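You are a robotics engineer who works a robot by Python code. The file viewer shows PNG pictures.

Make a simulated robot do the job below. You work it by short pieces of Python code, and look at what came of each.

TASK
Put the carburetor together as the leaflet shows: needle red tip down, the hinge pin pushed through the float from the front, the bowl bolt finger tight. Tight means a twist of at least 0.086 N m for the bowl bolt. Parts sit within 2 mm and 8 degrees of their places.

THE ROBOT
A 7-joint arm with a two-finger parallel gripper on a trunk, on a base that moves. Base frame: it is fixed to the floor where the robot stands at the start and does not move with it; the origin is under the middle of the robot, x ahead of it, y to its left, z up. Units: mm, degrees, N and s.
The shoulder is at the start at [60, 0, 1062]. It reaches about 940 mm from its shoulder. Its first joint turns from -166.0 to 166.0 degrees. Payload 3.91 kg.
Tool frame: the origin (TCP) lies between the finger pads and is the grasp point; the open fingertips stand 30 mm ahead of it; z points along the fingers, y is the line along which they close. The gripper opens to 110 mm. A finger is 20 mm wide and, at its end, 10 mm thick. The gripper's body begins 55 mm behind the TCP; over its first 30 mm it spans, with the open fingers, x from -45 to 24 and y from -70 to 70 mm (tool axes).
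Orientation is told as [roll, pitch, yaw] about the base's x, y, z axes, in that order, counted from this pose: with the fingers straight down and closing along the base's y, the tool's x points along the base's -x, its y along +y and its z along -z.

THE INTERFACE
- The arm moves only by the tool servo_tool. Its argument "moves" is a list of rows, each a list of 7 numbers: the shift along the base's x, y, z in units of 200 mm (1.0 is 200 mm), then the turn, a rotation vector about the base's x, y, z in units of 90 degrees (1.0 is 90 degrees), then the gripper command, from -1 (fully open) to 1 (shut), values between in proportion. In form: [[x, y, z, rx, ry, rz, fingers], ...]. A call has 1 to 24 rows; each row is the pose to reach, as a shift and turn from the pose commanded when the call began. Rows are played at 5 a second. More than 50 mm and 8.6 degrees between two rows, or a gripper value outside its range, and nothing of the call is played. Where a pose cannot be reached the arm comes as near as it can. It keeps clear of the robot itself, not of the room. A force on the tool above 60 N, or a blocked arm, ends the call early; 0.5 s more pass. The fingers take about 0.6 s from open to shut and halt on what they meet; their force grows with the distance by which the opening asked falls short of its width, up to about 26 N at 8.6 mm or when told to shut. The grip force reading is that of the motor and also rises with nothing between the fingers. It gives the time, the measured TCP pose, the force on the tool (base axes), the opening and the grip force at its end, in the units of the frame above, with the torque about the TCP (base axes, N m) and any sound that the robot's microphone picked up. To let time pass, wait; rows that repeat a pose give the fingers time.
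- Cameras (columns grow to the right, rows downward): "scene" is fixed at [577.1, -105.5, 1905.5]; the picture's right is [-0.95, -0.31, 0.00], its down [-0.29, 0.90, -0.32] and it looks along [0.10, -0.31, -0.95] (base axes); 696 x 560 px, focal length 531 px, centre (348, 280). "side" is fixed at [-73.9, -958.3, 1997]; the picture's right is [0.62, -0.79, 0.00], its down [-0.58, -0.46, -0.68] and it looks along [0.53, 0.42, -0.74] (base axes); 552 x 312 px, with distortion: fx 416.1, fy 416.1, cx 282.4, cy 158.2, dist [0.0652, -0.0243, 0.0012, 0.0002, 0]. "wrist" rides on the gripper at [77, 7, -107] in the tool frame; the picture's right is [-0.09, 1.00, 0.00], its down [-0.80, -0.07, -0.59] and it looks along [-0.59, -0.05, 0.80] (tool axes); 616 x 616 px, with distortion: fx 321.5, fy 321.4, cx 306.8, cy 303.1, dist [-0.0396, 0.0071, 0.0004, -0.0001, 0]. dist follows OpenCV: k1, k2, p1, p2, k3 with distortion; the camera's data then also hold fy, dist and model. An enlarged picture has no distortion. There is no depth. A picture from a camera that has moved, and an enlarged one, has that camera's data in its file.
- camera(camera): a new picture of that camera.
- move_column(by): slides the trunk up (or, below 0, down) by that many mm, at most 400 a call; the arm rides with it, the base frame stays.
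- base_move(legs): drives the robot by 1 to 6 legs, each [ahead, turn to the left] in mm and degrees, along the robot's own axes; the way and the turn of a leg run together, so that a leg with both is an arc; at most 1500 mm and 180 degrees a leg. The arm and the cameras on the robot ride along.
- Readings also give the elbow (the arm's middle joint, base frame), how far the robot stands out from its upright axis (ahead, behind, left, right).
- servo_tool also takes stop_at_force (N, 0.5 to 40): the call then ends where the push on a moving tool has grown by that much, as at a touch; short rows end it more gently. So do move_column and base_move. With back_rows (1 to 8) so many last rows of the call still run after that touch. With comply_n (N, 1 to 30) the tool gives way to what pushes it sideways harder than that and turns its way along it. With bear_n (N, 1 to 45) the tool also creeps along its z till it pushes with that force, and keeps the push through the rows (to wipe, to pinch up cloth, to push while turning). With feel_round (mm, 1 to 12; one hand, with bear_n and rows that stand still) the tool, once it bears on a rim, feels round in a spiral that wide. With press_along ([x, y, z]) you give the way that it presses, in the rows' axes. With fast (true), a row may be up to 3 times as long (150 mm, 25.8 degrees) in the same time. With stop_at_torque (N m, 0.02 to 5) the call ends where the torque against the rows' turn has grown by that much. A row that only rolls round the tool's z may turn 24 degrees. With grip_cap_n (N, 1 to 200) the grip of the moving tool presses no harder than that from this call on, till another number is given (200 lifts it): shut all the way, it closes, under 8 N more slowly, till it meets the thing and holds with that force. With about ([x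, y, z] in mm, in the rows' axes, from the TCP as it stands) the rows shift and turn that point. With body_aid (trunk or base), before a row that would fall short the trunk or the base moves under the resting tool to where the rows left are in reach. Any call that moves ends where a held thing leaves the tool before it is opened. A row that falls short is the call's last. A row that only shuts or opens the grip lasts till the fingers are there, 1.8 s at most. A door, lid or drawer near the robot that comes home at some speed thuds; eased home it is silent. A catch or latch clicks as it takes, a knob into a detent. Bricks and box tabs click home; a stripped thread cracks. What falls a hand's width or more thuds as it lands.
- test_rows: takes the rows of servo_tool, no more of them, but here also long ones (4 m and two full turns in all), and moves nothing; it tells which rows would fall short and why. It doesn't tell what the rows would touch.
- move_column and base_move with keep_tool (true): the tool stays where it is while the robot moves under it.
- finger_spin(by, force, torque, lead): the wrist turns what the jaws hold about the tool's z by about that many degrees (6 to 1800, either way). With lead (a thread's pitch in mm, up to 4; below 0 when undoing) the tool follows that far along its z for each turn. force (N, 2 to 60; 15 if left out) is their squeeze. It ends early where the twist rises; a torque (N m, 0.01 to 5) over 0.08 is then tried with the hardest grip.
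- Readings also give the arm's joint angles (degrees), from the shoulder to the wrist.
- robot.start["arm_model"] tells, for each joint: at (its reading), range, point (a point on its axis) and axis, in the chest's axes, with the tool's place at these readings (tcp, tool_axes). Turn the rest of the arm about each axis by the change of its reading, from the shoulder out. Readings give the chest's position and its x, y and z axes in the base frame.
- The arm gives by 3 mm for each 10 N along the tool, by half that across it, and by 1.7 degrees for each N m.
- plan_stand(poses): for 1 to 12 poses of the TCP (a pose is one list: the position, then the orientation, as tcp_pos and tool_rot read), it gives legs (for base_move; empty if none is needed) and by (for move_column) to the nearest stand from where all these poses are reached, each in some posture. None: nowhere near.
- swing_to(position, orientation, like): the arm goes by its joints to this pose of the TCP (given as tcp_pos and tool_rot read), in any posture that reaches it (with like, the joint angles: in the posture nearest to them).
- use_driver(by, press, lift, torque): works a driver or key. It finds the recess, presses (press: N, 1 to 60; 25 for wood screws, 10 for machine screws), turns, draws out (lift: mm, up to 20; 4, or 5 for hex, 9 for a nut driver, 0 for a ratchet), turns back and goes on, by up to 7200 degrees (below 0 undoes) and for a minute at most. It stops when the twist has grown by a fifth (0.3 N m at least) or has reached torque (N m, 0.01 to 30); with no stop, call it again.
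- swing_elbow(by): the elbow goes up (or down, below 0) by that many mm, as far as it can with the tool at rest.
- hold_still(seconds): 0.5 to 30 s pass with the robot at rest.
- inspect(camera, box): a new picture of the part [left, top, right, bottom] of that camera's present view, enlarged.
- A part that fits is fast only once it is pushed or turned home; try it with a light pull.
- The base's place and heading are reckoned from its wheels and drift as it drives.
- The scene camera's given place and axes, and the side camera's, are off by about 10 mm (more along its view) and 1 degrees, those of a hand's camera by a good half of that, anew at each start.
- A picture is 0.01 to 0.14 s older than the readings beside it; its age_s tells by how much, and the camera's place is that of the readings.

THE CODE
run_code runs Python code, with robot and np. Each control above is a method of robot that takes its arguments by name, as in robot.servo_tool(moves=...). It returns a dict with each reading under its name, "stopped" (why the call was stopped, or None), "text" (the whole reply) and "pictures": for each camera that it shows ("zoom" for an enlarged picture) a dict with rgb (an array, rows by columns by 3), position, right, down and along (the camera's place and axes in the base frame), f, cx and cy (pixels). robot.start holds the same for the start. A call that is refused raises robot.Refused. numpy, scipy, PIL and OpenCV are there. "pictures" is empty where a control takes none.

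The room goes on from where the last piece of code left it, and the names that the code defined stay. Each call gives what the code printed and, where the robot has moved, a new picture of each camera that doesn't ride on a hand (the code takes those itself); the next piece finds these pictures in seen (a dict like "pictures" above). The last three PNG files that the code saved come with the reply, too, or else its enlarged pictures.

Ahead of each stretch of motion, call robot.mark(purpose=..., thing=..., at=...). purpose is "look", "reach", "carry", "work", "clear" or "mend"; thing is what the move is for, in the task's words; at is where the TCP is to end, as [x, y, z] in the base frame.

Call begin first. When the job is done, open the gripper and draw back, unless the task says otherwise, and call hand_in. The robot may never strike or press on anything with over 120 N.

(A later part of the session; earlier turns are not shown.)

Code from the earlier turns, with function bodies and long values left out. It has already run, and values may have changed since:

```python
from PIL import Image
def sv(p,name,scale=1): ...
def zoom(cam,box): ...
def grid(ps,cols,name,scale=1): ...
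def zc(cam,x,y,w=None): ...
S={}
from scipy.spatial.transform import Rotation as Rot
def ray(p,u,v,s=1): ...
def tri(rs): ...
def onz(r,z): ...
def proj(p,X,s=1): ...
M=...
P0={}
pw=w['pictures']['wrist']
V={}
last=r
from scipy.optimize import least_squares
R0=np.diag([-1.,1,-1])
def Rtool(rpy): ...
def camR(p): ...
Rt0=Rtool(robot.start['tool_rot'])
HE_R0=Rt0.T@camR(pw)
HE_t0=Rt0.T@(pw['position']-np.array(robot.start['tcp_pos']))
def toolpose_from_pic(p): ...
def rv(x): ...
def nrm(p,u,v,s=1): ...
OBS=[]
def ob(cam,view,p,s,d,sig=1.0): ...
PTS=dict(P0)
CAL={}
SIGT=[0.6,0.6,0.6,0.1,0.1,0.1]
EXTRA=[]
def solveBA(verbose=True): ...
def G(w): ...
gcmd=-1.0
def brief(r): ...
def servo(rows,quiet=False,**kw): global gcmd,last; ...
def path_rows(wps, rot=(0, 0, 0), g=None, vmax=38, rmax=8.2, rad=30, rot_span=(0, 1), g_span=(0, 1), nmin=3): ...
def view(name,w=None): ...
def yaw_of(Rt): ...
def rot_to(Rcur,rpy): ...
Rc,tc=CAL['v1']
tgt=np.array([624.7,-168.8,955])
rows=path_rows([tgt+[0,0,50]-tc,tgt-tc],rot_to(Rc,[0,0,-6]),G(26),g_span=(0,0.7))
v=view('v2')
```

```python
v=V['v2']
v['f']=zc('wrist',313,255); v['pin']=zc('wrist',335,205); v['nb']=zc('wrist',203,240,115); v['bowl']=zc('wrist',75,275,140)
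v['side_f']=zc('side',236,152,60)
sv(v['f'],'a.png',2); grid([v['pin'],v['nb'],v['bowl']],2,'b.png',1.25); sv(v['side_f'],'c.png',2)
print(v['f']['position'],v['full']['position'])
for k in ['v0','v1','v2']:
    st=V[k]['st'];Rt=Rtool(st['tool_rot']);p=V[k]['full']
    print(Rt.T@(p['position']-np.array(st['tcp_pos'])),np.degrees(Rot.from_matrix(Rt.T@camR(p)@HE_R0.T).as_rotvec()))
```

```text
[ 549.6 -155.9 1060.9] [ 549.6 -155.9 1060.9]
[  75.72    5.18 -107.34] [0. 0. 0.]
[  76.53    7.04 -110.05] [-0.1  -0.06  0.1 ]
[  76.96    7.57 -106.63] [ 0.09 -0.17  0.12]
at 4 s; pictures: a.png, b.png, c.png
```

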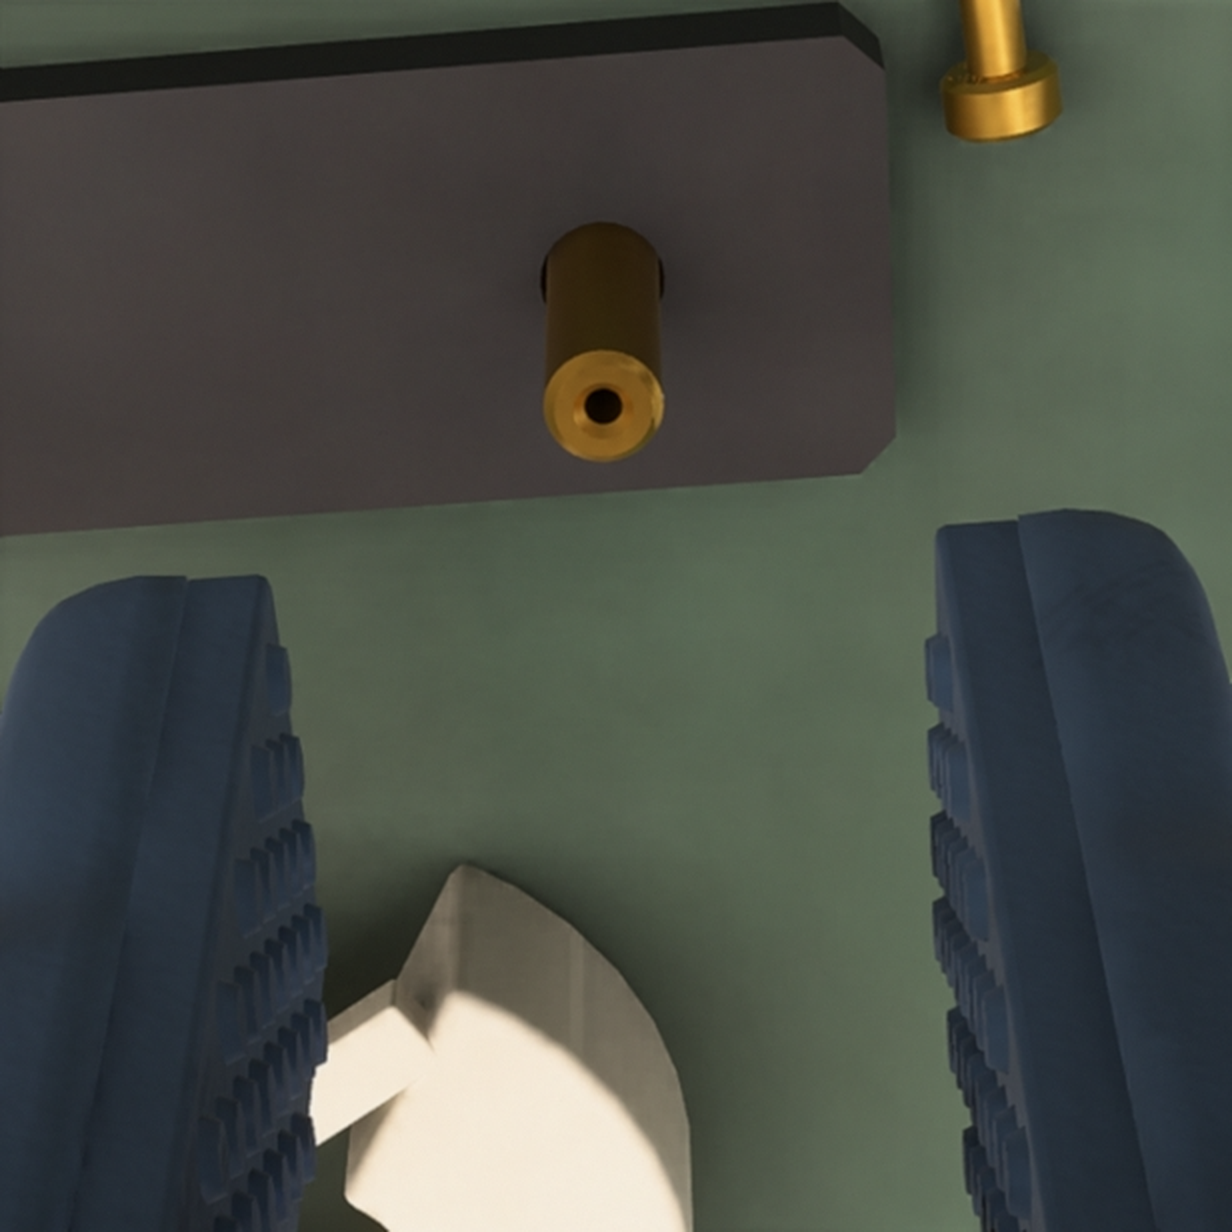

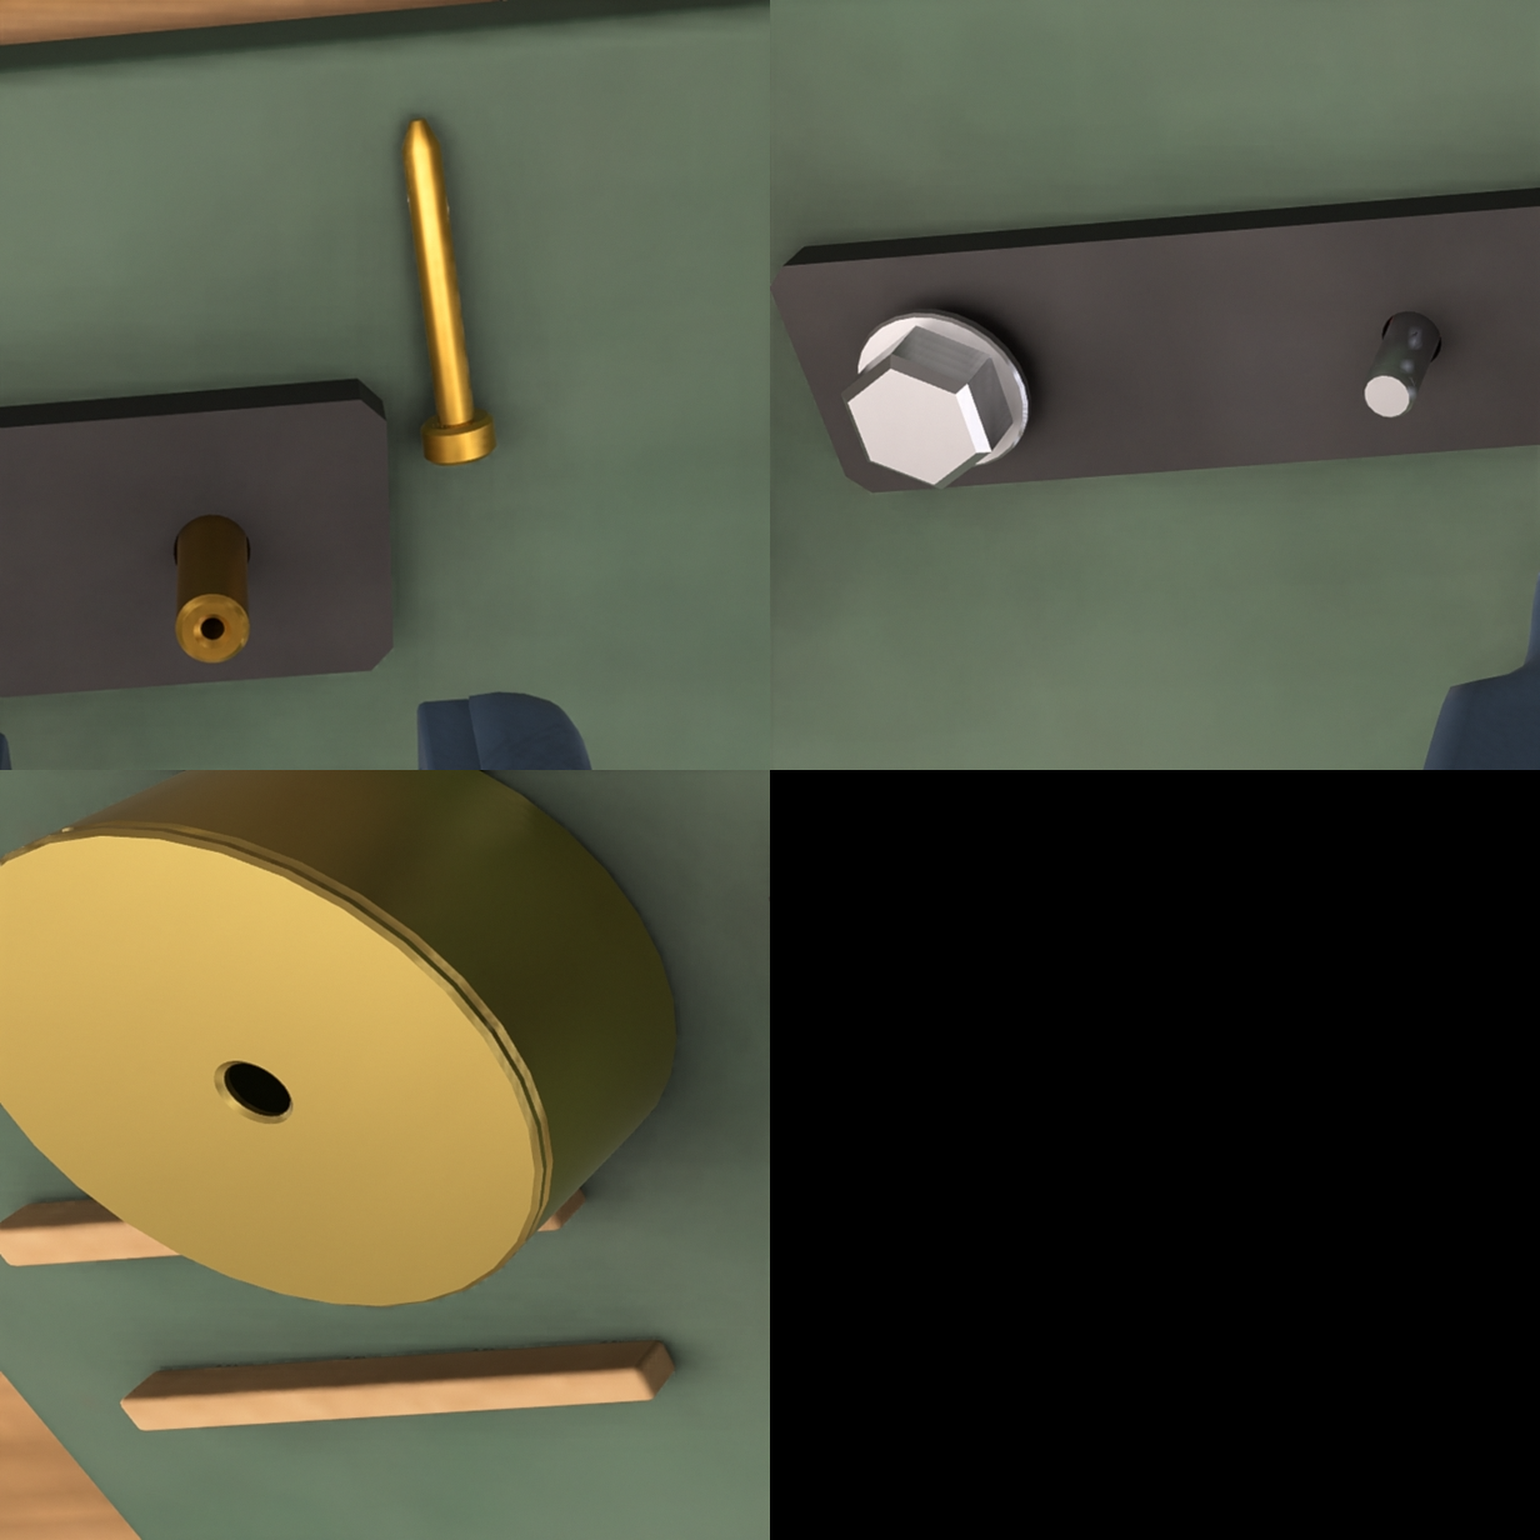

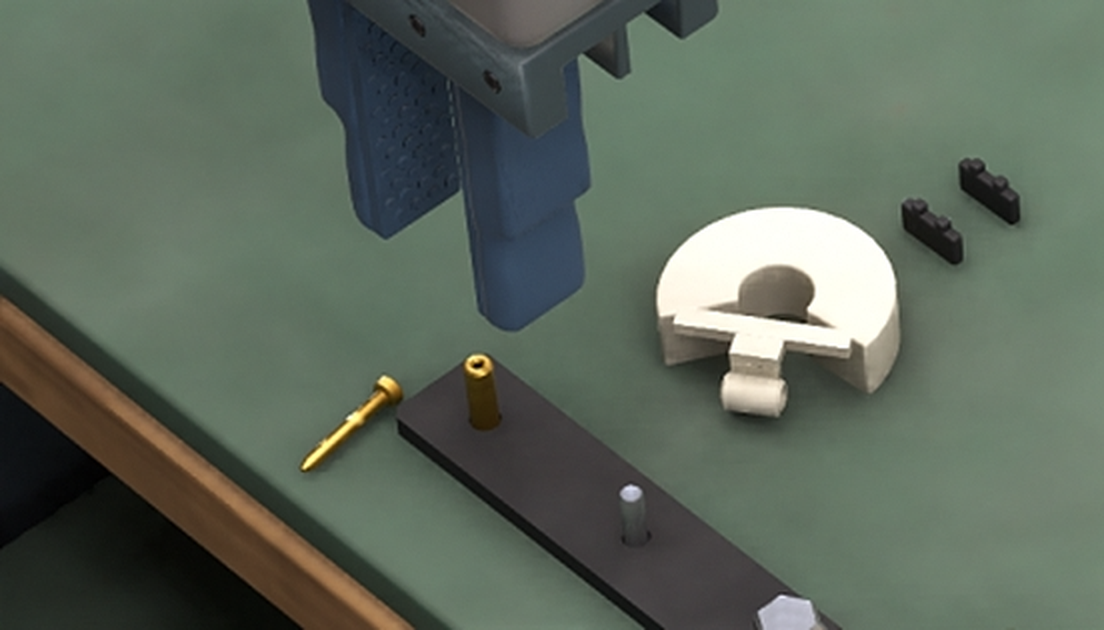

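```python
HE_t0=np.array([77,7,-107.3]); HE_R0=rv([0,-0.07,0.07])@HE_R0
def toolpose_from_pic(p):
    Rt=camR(p)@HE_R0.T; t=p['position']-Rt@HE_t0
    st=p.get('st')
    if st is not None:
        R2=Rtool(st['tool_rot']); Rt=Rot.from_matrix([Rt,R2]).mean().as_matrix(); t=(t+np.array(st['tcp_pos']))/2
    return Rt,t
for k in V: V[k]['full']['st']=V[k]['st']
def view(name):
    p=robot.camera(camera='wrist')['pictures']['wrist']; p['st']=last
    V[name]={'st':last,'full':p,'w':last['grip_width']}
    return V[name]
OBS[:]=[o for o in OBS if not o[2].startswith('stick')]
EXTRA[:]=[lambda C:np.array([C['pts']['stud1'][2]-C['pts']['stud2'][2],C['pts']['baseFL'][2]-C['pts']['baseFR'][2],C['pts']['baseFL'][2]-C['pts']['baseBL'][2],C['pts']['earF'][2]-C['pts']['earB'][2]])/0.2,
  lambda C:np.array([C['pts']['rk'+k][2]-C['pts']['rkA'][2] for k in 'BCDEFGH'])/0.05]
v=V['v2']
ob('wrist','v2',v['f'],2,{'jet':(604,407),'F+-':(268,574),'F++':(936,527),'rkA':(843,36),'rkB':(884,69),'rkC':(896,435),'rkD':(861,473)},1)
ob('wrist','v2',v['f'],2,{'pinhead':(1001,96),'fl2':(449,990)},3)
ob('wrist','v2',v['pin'],1.25,{'pintip':(418,122)},1.5)
ob('wrist','v2',v['nb'],1.25,{'needle':(617,396),'bolt':(142,428),'rkE':(13,266),'rkF':(1,288),'rkG':(76,476),'rkH':(102,492)},1)
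ob('wrist','v2',v['bowl'],1.25,{'bowl':(254,1092-770)},1)
ob('side','v2',v['side_f'],2,{'F++':(386,239)},1)
ob('wrist','v1',V['v1']['parts'],2,{'rkA':(838,272),'rkB':(863,294),'rkC':(881,492),'rkD':(863,512)},1)
ob('wrist','v1',V['v1']['bowl'],1.25,{'rkE':(579,285),'rkF':(570,296),'rkG':(601,407),'rkH':(614,418)},1)
ob('scene',None,S['sc_parts'],2,{'rkA':(851,911),'rkB':(833,919),'rkC':(693,858),'rkD':(686,841),'rkE':(1186,107),'rkF':(1179,88),'rkG':(1048,31),'rkH':(1029,38)},1)
ob('side',None,S['side_parts'],2,{'rkA':(269,272),'rkE':(663,580),'rkF':(680,580),'rkH':(754,513)},1)
for k in 'ABCD': PTS['rk'+k]=np.array([620,-155,876.])
for k in 'EFGH': PTS['rk'+k]=np.array([615,-275,876.])
C=solveBA()
```

```text
cost 53.799791066232494 n 142
HE [ 4.26 -1.96 -5.41  0.6   0.12 -0.11] [0.45 0.37 0.36 0.11 0.17 0.07]
scene [ -9.22  -2.77 -11.45  -0.04   0.12  -1.  ]
side [ 4.47  3.74 -1.7   0.11  0.02  0.22]
fg [-0.44  0.61  0.  ] [0.05 0.07 0.1 ]
v0 [ 1.71  0.76  0.3  -0.03 -0.05  0.04] [ 406.38  -76.21 1143.28]
v1 [-0.21 -0.19  0.14 -0.06  0.03  0.03] [ 616.51  -78.4  1143.  ]
v2 [ 0.22  0.18 -0.21  0.03  0.02 -0.03] [ 625.34 -170.97  953.52]
barrel [ 660.73 -209.06  877.98] [0.82 0.65 1.23]
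baseBL [778.66 -14.57 891.97] [1.1  0.76 1.33]
baseFL [744.51 -95.51 891.98] [0.97 0.64 1.32]
baseFR [ 853.51 -141.05  891.99] [1.33 0.75 1.33]
bolt [ 614.18 -260.41  888.79] [0.67 0.65 0.97]
bowl [ 604.38 -323.7   905.46] [0.67 0.78 0.97]
earB [837.52 -77.9  949.59] [1.2  0.77 1.3 ]
earF [830.75 -93.39 949.59] [1.19 0.67 1.29]
fl1 [ 678.85 -223.61  885.76] [0.84 0.7  1.33]
fl2 [ 659.54 -186.38  886.05] [0.8  0.59 1.22]
gask [ 775.93 -373.31  872.62] [1.07 1.01 1.34]
jet [ 623.59 -171.12  892.41] [0.65 0.51 0.95]
needle [ 618.9  -215.82  889.44] [0.65 0.57 0.96]
pinhead [ 618.38 -149.47  875.19] [0.73 0.54 1.22]
pintip [ 593.65 -149.58  873.01] [0.65 0.51 1.02]
post [815.94 -77.73 966.59] [1.02 0.58 1.04]
rkA [ 613.12 -157.06  876.55] [0.65 0.51 0.97]
rkB [ 615.23 -155.21  876.55] [0.66 0.51 0.97]
rkC [ 635.07 -157.3   876.55] [0.7  0.52 0.97]
rkD [ 636.89 -159.43  876.55] [0.7  0.52 0.97]
rkE [ 601.05 -272.05  876.55] [0.67 0.68 0.97]
rkF [ 602.84 -274.3   876.54] [0.68 0.69 0.97]
rkG [ 622.57 -276.41  876.55] [0.71 0.7  0.97]
rkH [ 624.73 -274.67  876.55] [0.71 0.69 0.97]
seat [827.02 -82.38 944.93] [1.07 0.63 1.21]
stud1 [800.97 -82.33 942.86] [0.99 0.58 1.06]
stud2 [808.68 -63.86 942.84] [1.02 0.6  1.06]
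at 4 s; pictures: none, as the robot has not moved
```

```python
Rc,tc=CAL['v2']
tgt=PTS['jet']-Rtool([0,0,-6])@np.array([2.5,0,22]); print(tgt,yaw_of(Rc))
robot.mark(purpose='reach',thing='jet tube',at=list(tgt))
rows=path_rows([tgt-tc],rot_to(Rc,[0,0,-6]),G(18),vmax=14)
r=servo(rows)
r=servo([[0,0,0,0,0,0,1]],grip_cap_n=10)
v=view('v3'); v['f']=zc('wrist',313,255); v['nb']=zc('wrist',180,275,140); v['side_f']=zc('side',236,152,60)
sv(v['f'],'a.png',2); sv(v['nb'],'b.png',1.5); sv(v['side_f'],'c.png',2)
```

```text
[ 626.07 -171.38  914.41] [-0.02  0.18 -5.96]
{'clock': 5.2, 'tcp_pos': [626.5, -170.2, 915.9], 'tool_rot': [0.0, 0.2, -5.9], 'contact_force': [0.5, 0.3, -0.6], 'torque': [-0.02, 0.02, 0.0], 'grip_width': 18.0, 'finger_force': 0.0, 'stopped': None} j [18.7, 22.5, -7.7, 126.3, 5.5, 31.8, -24.7] chest [211.6, 0.0, 1062.4]
  | joints allow a turn about the tool's z of: [250.0, -210.0]
{'clock': 6.2, 'tcp_pos': [626.0, -170.5, 916.7], 'tool_rot': [0.1, -0.1, -5.9], 'contact_force': [-0.2, -1.7, 0.6], 'torque': [-0.06, -0.02, -0.02], 'grip_width': 4.8, 'finger_force': 21.9, 'stopped': None} j [18.9, 22.3, -7.6, 126.4, 5.6, 31.6, -25.0] chest [211.6, -0.1, 1062.4]
  | mean force: [-0.17, -0.44, 0.25]
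  | joints allow a turn about the tool's z of: [250.0, -210.0]
at 6 s; pictures: scene, side, a.png, b.png, c.png
```

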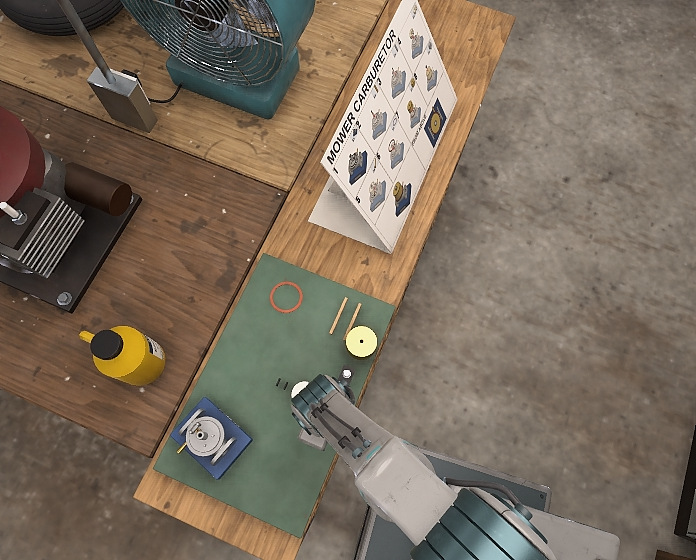

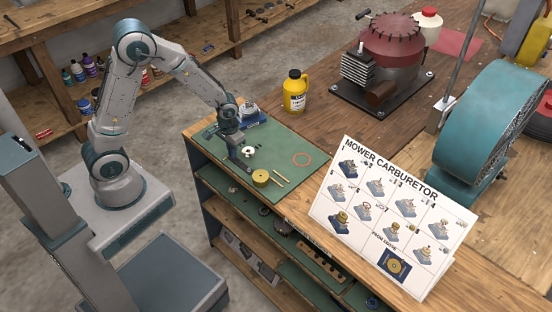

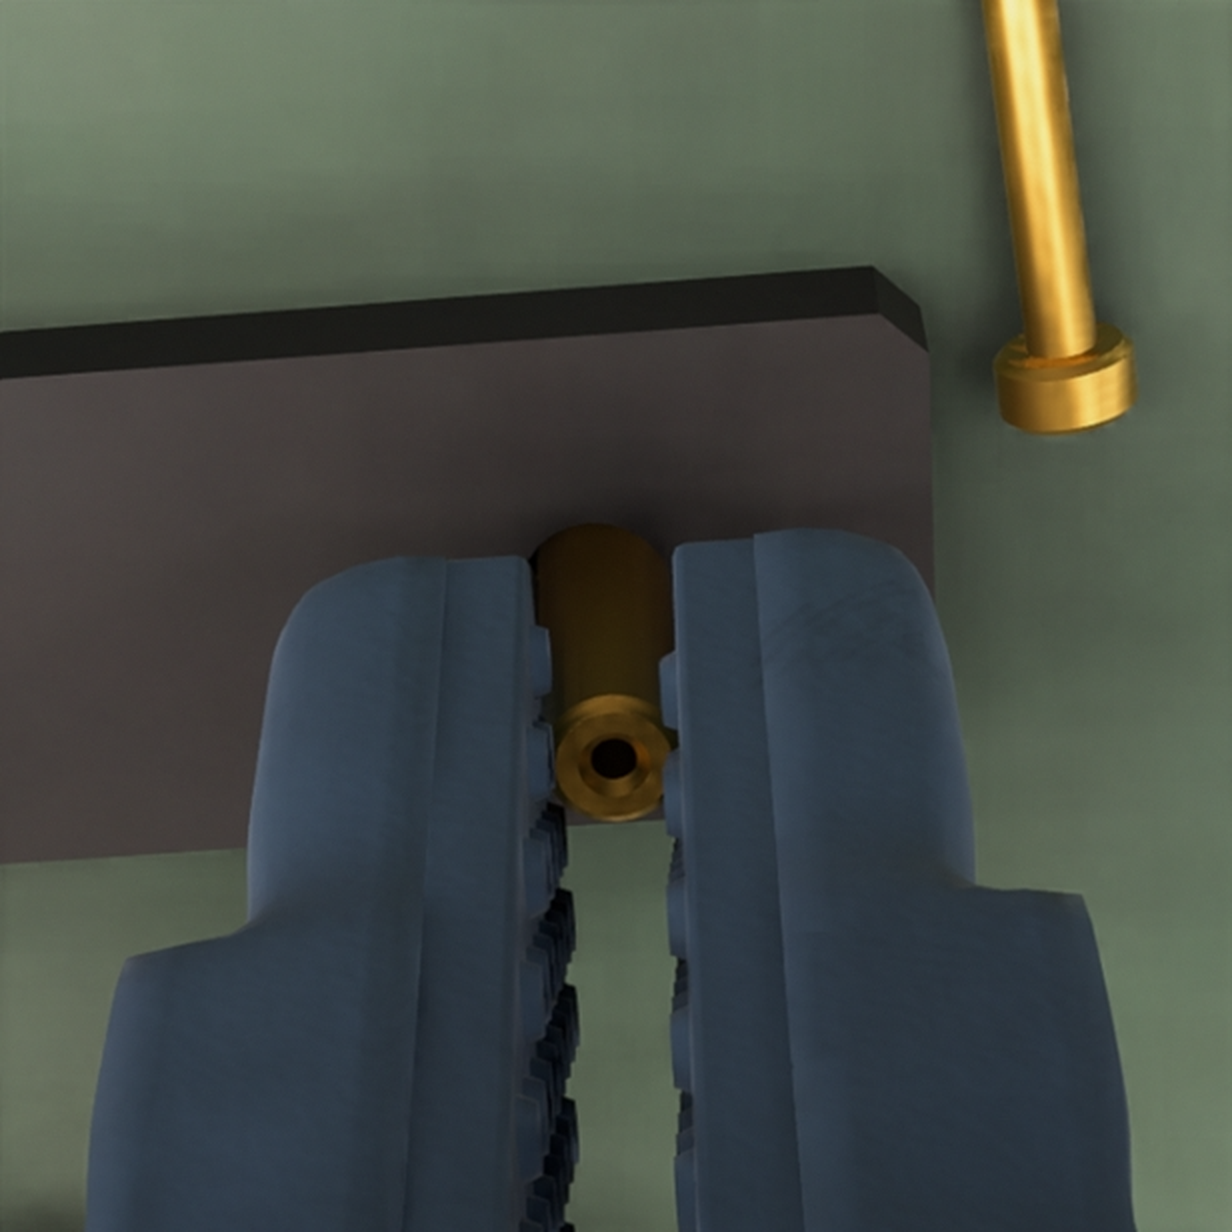

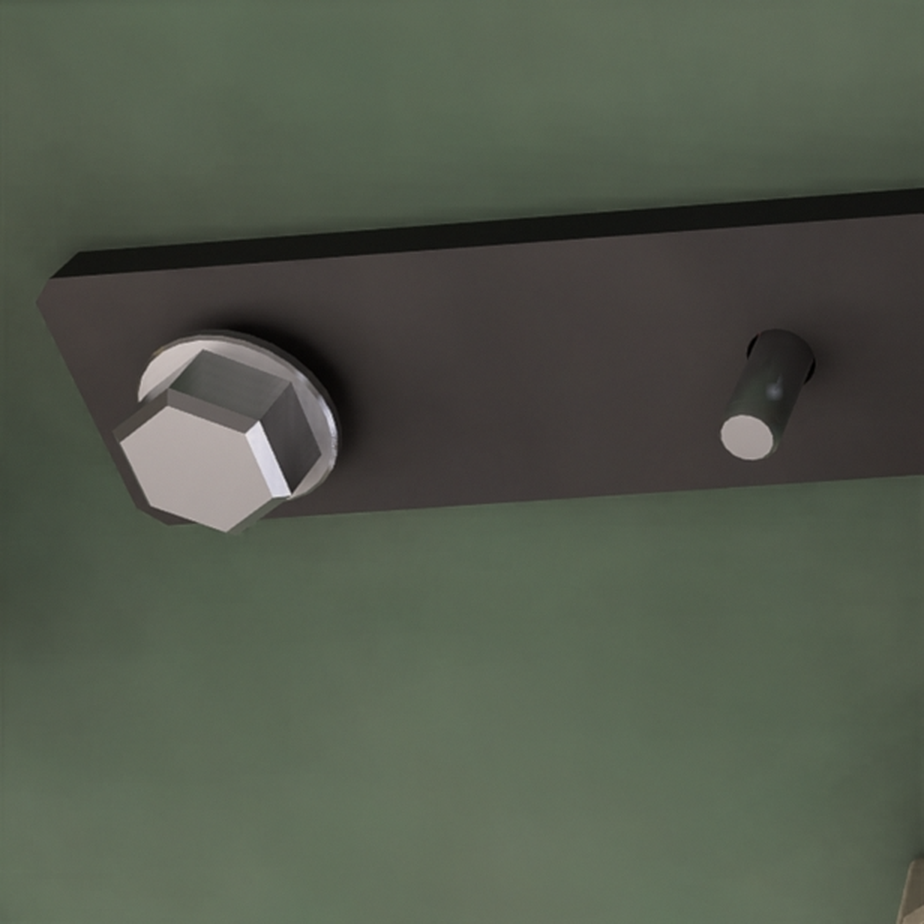

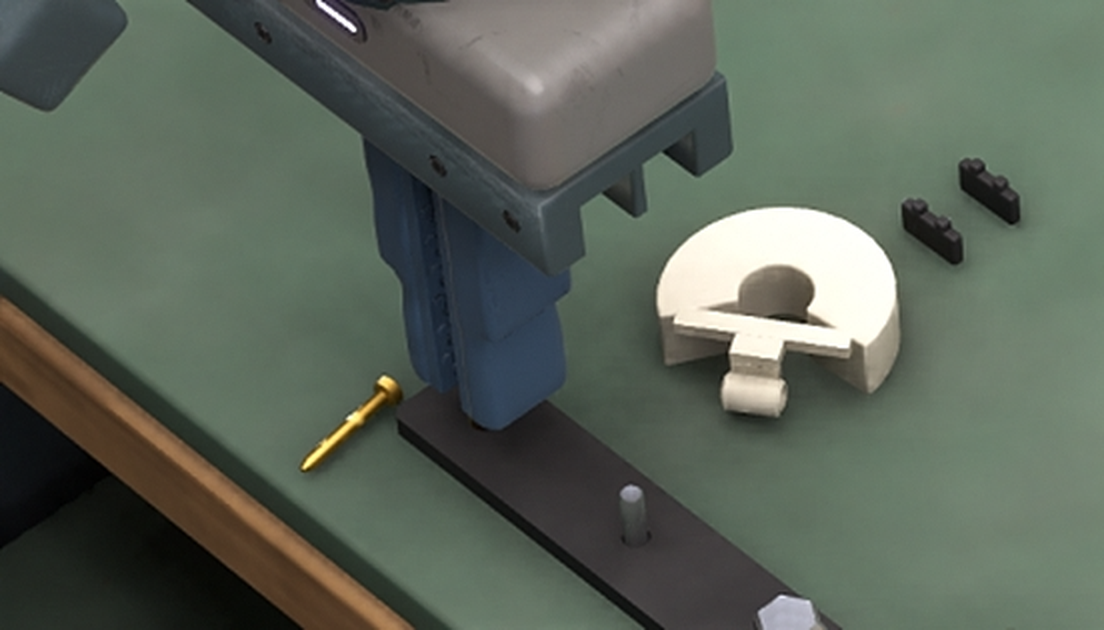

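```python
v=V['v3']
ob('wrist','v3',v['f'],2,{'F+-':(529,555),'F++':(673,546),'rkA':(881,314),'rkB':(929,353)},1)
ob('wrist','v3',v['f'],2,{'pinhead':(1065,379)},3)
ob('wrist','v3',v['nb'],1.5,{'needle':(747,437),'bolt':(196,467),'rkE':(49,279),'rkF':(36,303),'rkH':(168,525)},1)
C=solveBA(False); print(C['v3'][1],yaw_of(C['v3'][0]),PTS['jet'],PTS['post'],C['HE'][1])
def ray_tool(p,u,v_,s=1):
    d=CAL['HE'][0]@np.r_[nrm(p,u,v_,s),1]; return CAL['HE'][1],d/np.linalg.norm(d)
Rc,tc=C['v3']
jt=Rc.T@(PTS['jet']-tc); print('jet top in tool',jt, onz(ray_tool(v['f'],613,763,2),jt[2]))
jb=jt+[0,0,21]; jb[1]=0
tgt=PTS['post']+[0,0,10]-Rtool([0,0,-6])@jb; print(tgt)
robot.mark(purpose='carry',thing='jet tube',at=list(tgt-[0,0,21]))
rows=path_rows([[0,0,40],[40,20,tgt[2]+10-tc[2]],tgt+[-20,-10,10]-tc,tgt-tc],rad=22,vmax=30);print(len(rows))
r=servo(rows+[rows[-1]])
v=view('v4'); v['f']=zc('wrist',313,245); v['b']=zc('wrist',313,235,200); v['side_f']=zc('side',249,106,60)
sv(v['f'],'a.png',2); sv(v['b'],'b.png',2); sv(v['side_f'],'c.png',2)
```

```text
[ 626.13 -170.77  916.64] [-0.   -0.14 -5.92] [ 623.47 -171.19  892.42] [815.79 -77.85 966.53] [  81.17    5.   -112.65]
jet top in tool [ 2.67 -0.69 24.21] [ 2.85 -0.01 24.21]
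[ 818.44  -78.13 1021.74]
14
{'clock': 9.4, 'tcp_pos': [818.1, -78.7, 1020.6], 'tool_rot': [0.1, -0.1, -5.9], 'contact_force': [0.6, -0.2, -0.9], 'torque': [-0.01, -0.03, -0.02], 'grip_width': 4.8, 'finger_force': 11.6, 'stopped': None} j [4.9, 31.3, -4.4, 88.8, 2.7, 59.9, -4.3] chest [211.7, 0.0, 1062.4]
  | joints allow a turn about the tool's z of: [220.0, -210.0]
at 9 s; pictures: scene, side, a.png, b.png, c.png
```

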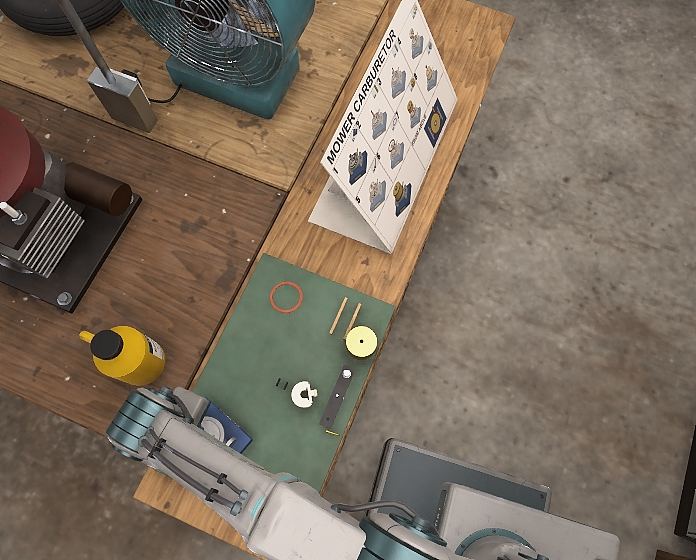

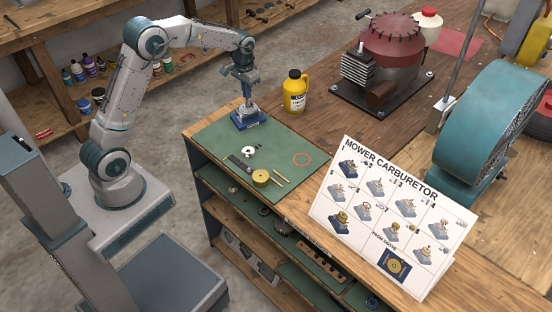

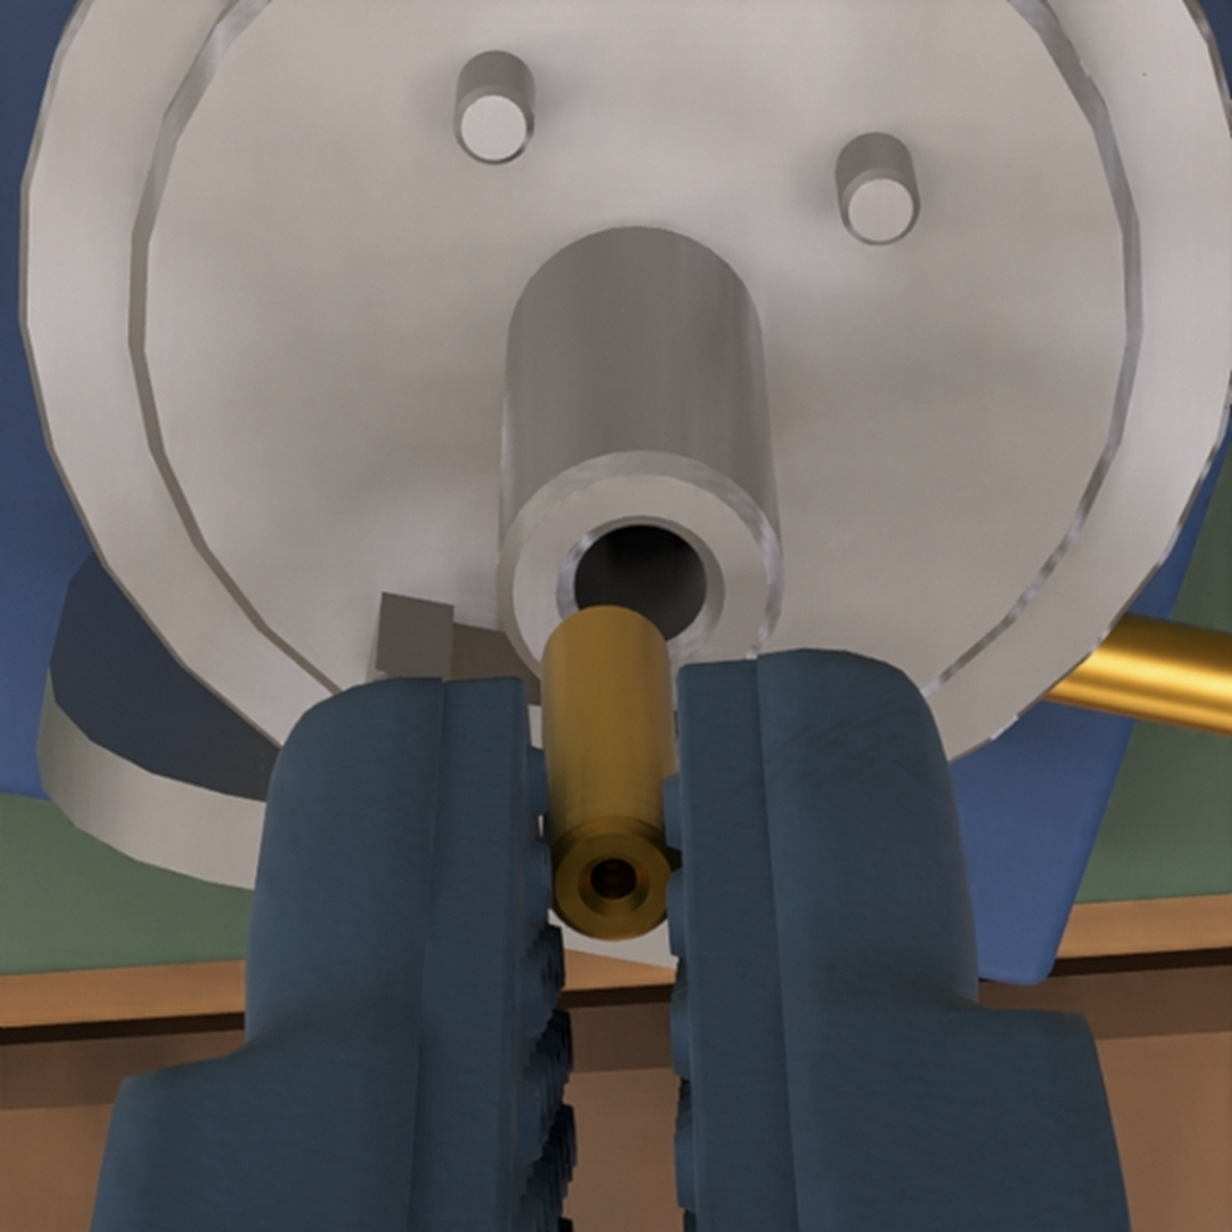

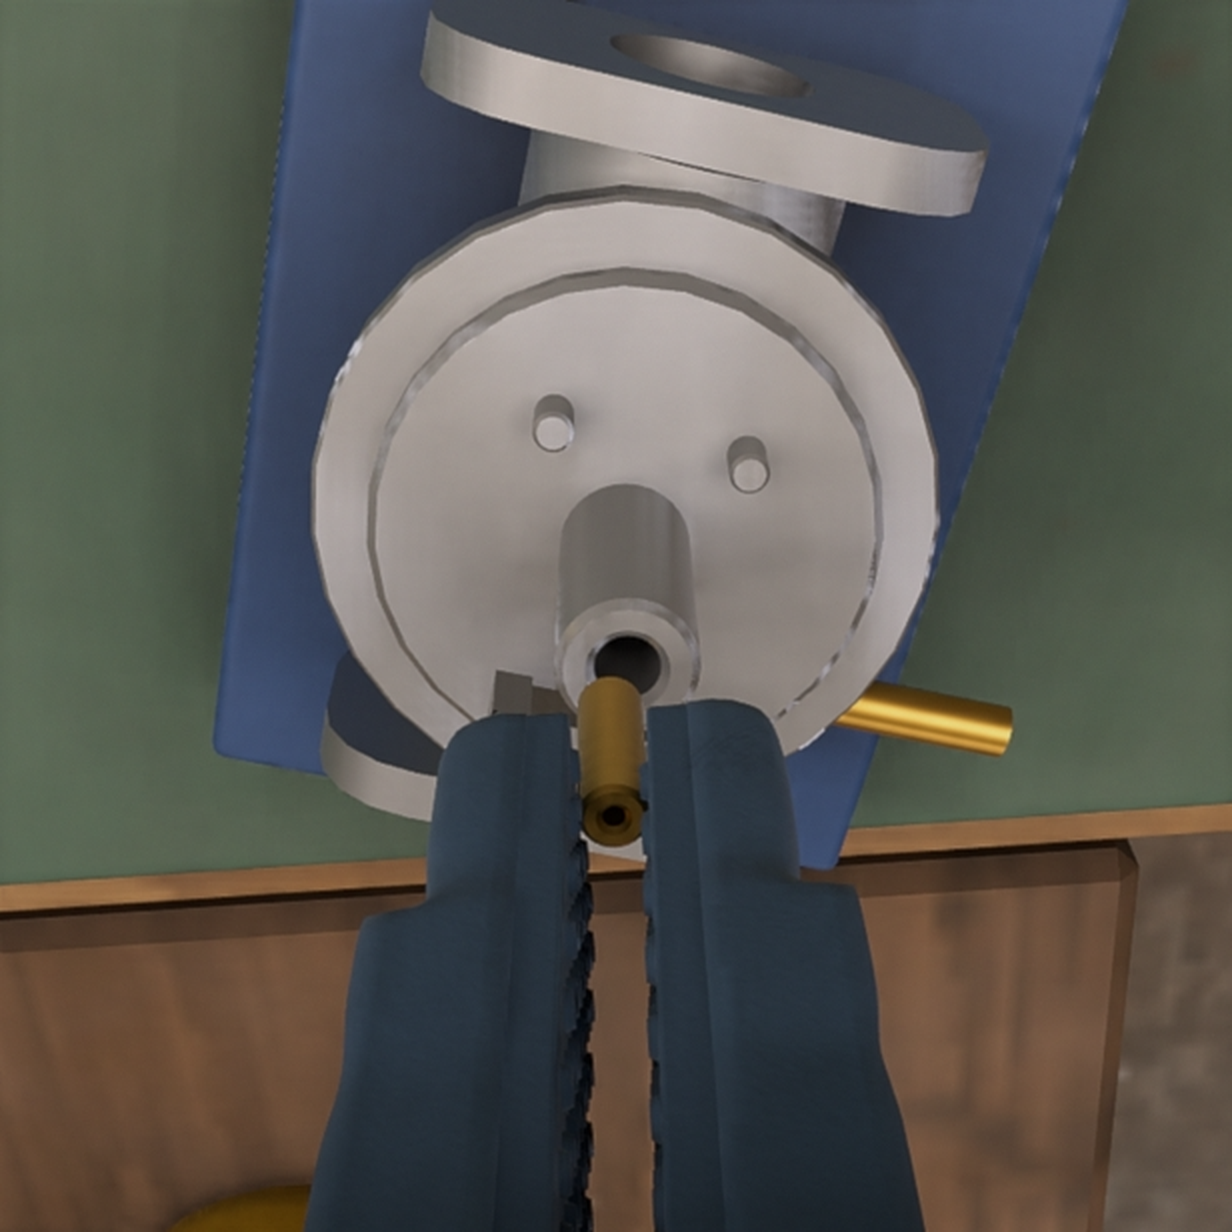

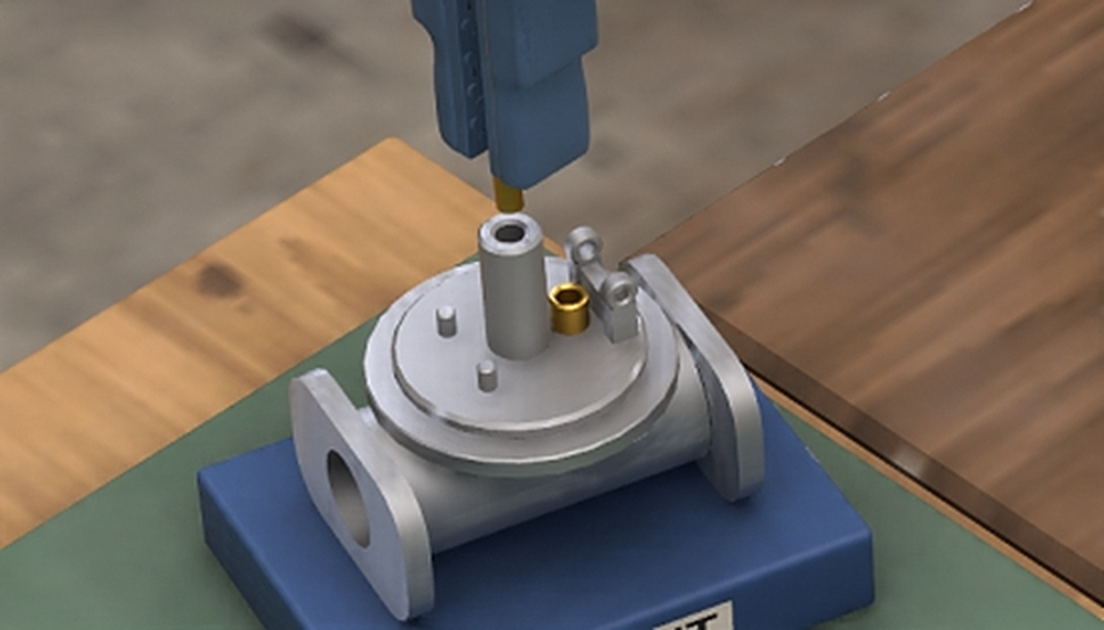

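```python
v=V['v4']
ob('wrist','v4',v['f'],2,{'post':(640.5,591),'stud1':(494,128),'stud2':(880,210),'F+-':(522,677),'F++':(676,665)},1)
ob('wrist','v4',v['b'],2,{'baseFR':(217,752)},2)
ob('side','v4',v['side_f'],2,{'F++':(471,158)},1)
ob('side',None,v['side_f'],2,{'post':(510.5,233),'seat':(568,295)},1)
C=solveBA(); Rc,tc=C['v4']
def campose(cam,view=None):
    if cam=='wrist': return CAL[view][0]@CAL['HE'][0],CAL[view][1]+CAL[view][0]@CAL['HE'][1]
    if cam=='tool': return CAL['HE']
    return CAL[cam]
def prj(p,cp,X,s=1):
    q=(np.atleast_2d(X)-cp[1])@cp[0]
    return np.c_[p['cx']+p['f']*q[:,0]/q[:,2],p['cy']+p['f']*q[:,1]/q[:,2]]*s
def cray(p,cp,u,v_,s=1):
    d=cp[0]@np.r_[nrm(p,u,v_,s),1]; return cp[1],d/np.linalg.norm(d)
def circ(c,r,ax=(0,0,1),n=60):
    ax=np.array(ax,float);ax/=np.linalg.norm(ax);a=np.cross(ax,[1,0,0] if abs(ax[0])<0.9 else [0,1,0]);a/=np.linalg.norm(a);b=np.cross(ax,a)
    t=np.linspace(0,2*np.pi,n,endpoint=False); return np.array(c)+r*(np.cos(t)[:,None]*a+np.sin(t)[:,None]*b)
from PIL import ImageDraw
def overlay(p,cp,curves,name=None,s=2,crop=None,rad=1):
    im=Image.fromarray(np.asarray(p['rgb']).astype(np.uint8)); im=im.resize((int(im.width*s),int(im.height*s)),Image.LANCZOS)
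    d=ImageDraw.Draw(im); cols=['red','lime','cyan','yellow','magenta','white','orange']
    for i,c in enumerate(curves):
        for x,y in prj(p,cp,c,s)-0.5: d.ellipse([x-rad,y-rad,x+rad,y+rad],fill=cols[i%7])
    if crop: im=im.crop(crop)
    if name: im.save(name)
    return im
jt=onz(ray_tool(v['f'],612,884,2),24.2); print('jet top',jt)
W=lambda x:tc+Rc@np.array(x)
jb=jt+[0,0,20]
cur=[circ(W(jt),2.5),circ(W(jb),3),circ(PTS['post'],6.1),circ(PTS['post'],4.1),circ(PTS['post']-[0,0,30],7),circ(PTS['post']-[0,0,30],26.5,n=120)]
overlay(v['f'],campose('wrist','v4'),cur,'a.png');overlay(v['side_f'],campose('side'),cur,'b.png',6,crop=(1100,300,2100,1400))
print('post in tool',Rc.T@(PTS['post']-tc),'offset world',PTS['post']-W(jb))
```

```text
cost 71.78127853542802 n 180
HE [ 4.4  -1.9  -5.51  0.61  0.1  -0.1 ] [0.37 0.29 0.28 0.09 0.14 0.06]
scene [ -9.28  -2.77 -10.42  -0.03   0.12  -1.02]
side [ 2.97  3.5  -1.11  0.1  -0.01  0.2 ]
fg [-0.44  0.66  0.  ] [0.04 0.04 0.1 ]
v0 [ 1.47  0.91  0.36 -0.03 -0.06  0.04] [ 406.15  -76.05 1143.33]
v1 [-0.28 -0.11  0.35 -0.05  0.01  0.02] [ 616.44  -78.32 1143.21]
v2 [ 0.25  0.15 -0.13  0.03  0.01 -0.05] [ 625.38 -170.99  953.61]
v3 [ 0.39  0.16 -0.05  0.    0.    0.02] [ 626.33 -170.75  916.64]
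v4 [-0.35 -0.21 -0.27 -0.    0.02  0.01] [ 817.63  -79.34 1020.32]
barrel [ 660.8  -209.14  878.05] [0.57 0.5  0.96]
baseBL [778.88 -14.51 892.13] [0.75 0.56 0.94]
baseFL [744.67 -95.51 892.15] [0.66 0.48 0.93]
baseFR [ 853.75 -141.14  892.16] [0.86 0.54 0.94]
bolt [ 614.15 -260.57  888.66] [0.42 0.47 0.64]
bowl [ 604.34 -323.86  905.56] [0.45 0.58 0.67]
earB [837.77 -77.91 949.8 ] [0.82 0.62 0.99]
earF [830.99 -93.42 949.8 ] [0.82 0.5  0.99]
fl1 [ 678.92 -223.7   885.86] [0.6  0.54 1.1 ]
fl2 [ 659.61 -186.43  886.14] [0.57 0.44 0.97]
gask [ 776.03 -373.55  872.81] [0.72 0.72 1.01]
jet [ 623.63 -171.15  892.47] [0.4  0.36 0.65]
needle [ 618.93 -215.89  889.48] [0.41 0.4  0.64]
pinhead [ 618.43 -149.53  875.03] [0.5  0.38 0.93]
pintip [ 593.68 -149.58  873.02] [0.41 0.37 0.72]
post [816.18 -77.75 966.78] [0.57 0.38 0.66]
rkA [ 613.16 -157.04  876.68] [0.4  0.36 0.63]
rkB [ 615.27 -155.23  876.68] [0.4  0.36 0.63]
rkC [ 635.12 -157.31  876.68] [0.42 0.36 0.63]
rkD [ 636.93 -159.45  876.68] [0.43 0.36 0.63]
rkE [ 601.04 -272.16  876.68] [0.43 0.48 0.63]
rkF [ 602.84 -274.4   876.67] [0.43 0.49 0.63]
rkG [ 622.56 -276.5   876.68] [0.45 0.5  0.63]
rkH [ 624.78 -274.74  876.68] [0.45 0.49 0.63]
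seat [827.25 -82.38 945.12] [0.64 0.44 0.8 ]
stud1 [801.23 -82.32 942.99] [0.56 0.38 0.67]
stud2 [808.97 -63.86 942.98] [0.58 0.39 0.67]
big ('wrist', 'v4', 'F+-') [ 2.   -0.52]
jet top [ 2.81 -0.04 24.2 ]
post in tool [ 1.72  1.39 53.53] offset world [ 1.25  1.31 -9.33]
at 9 s; pictures: a.png, b.png
```

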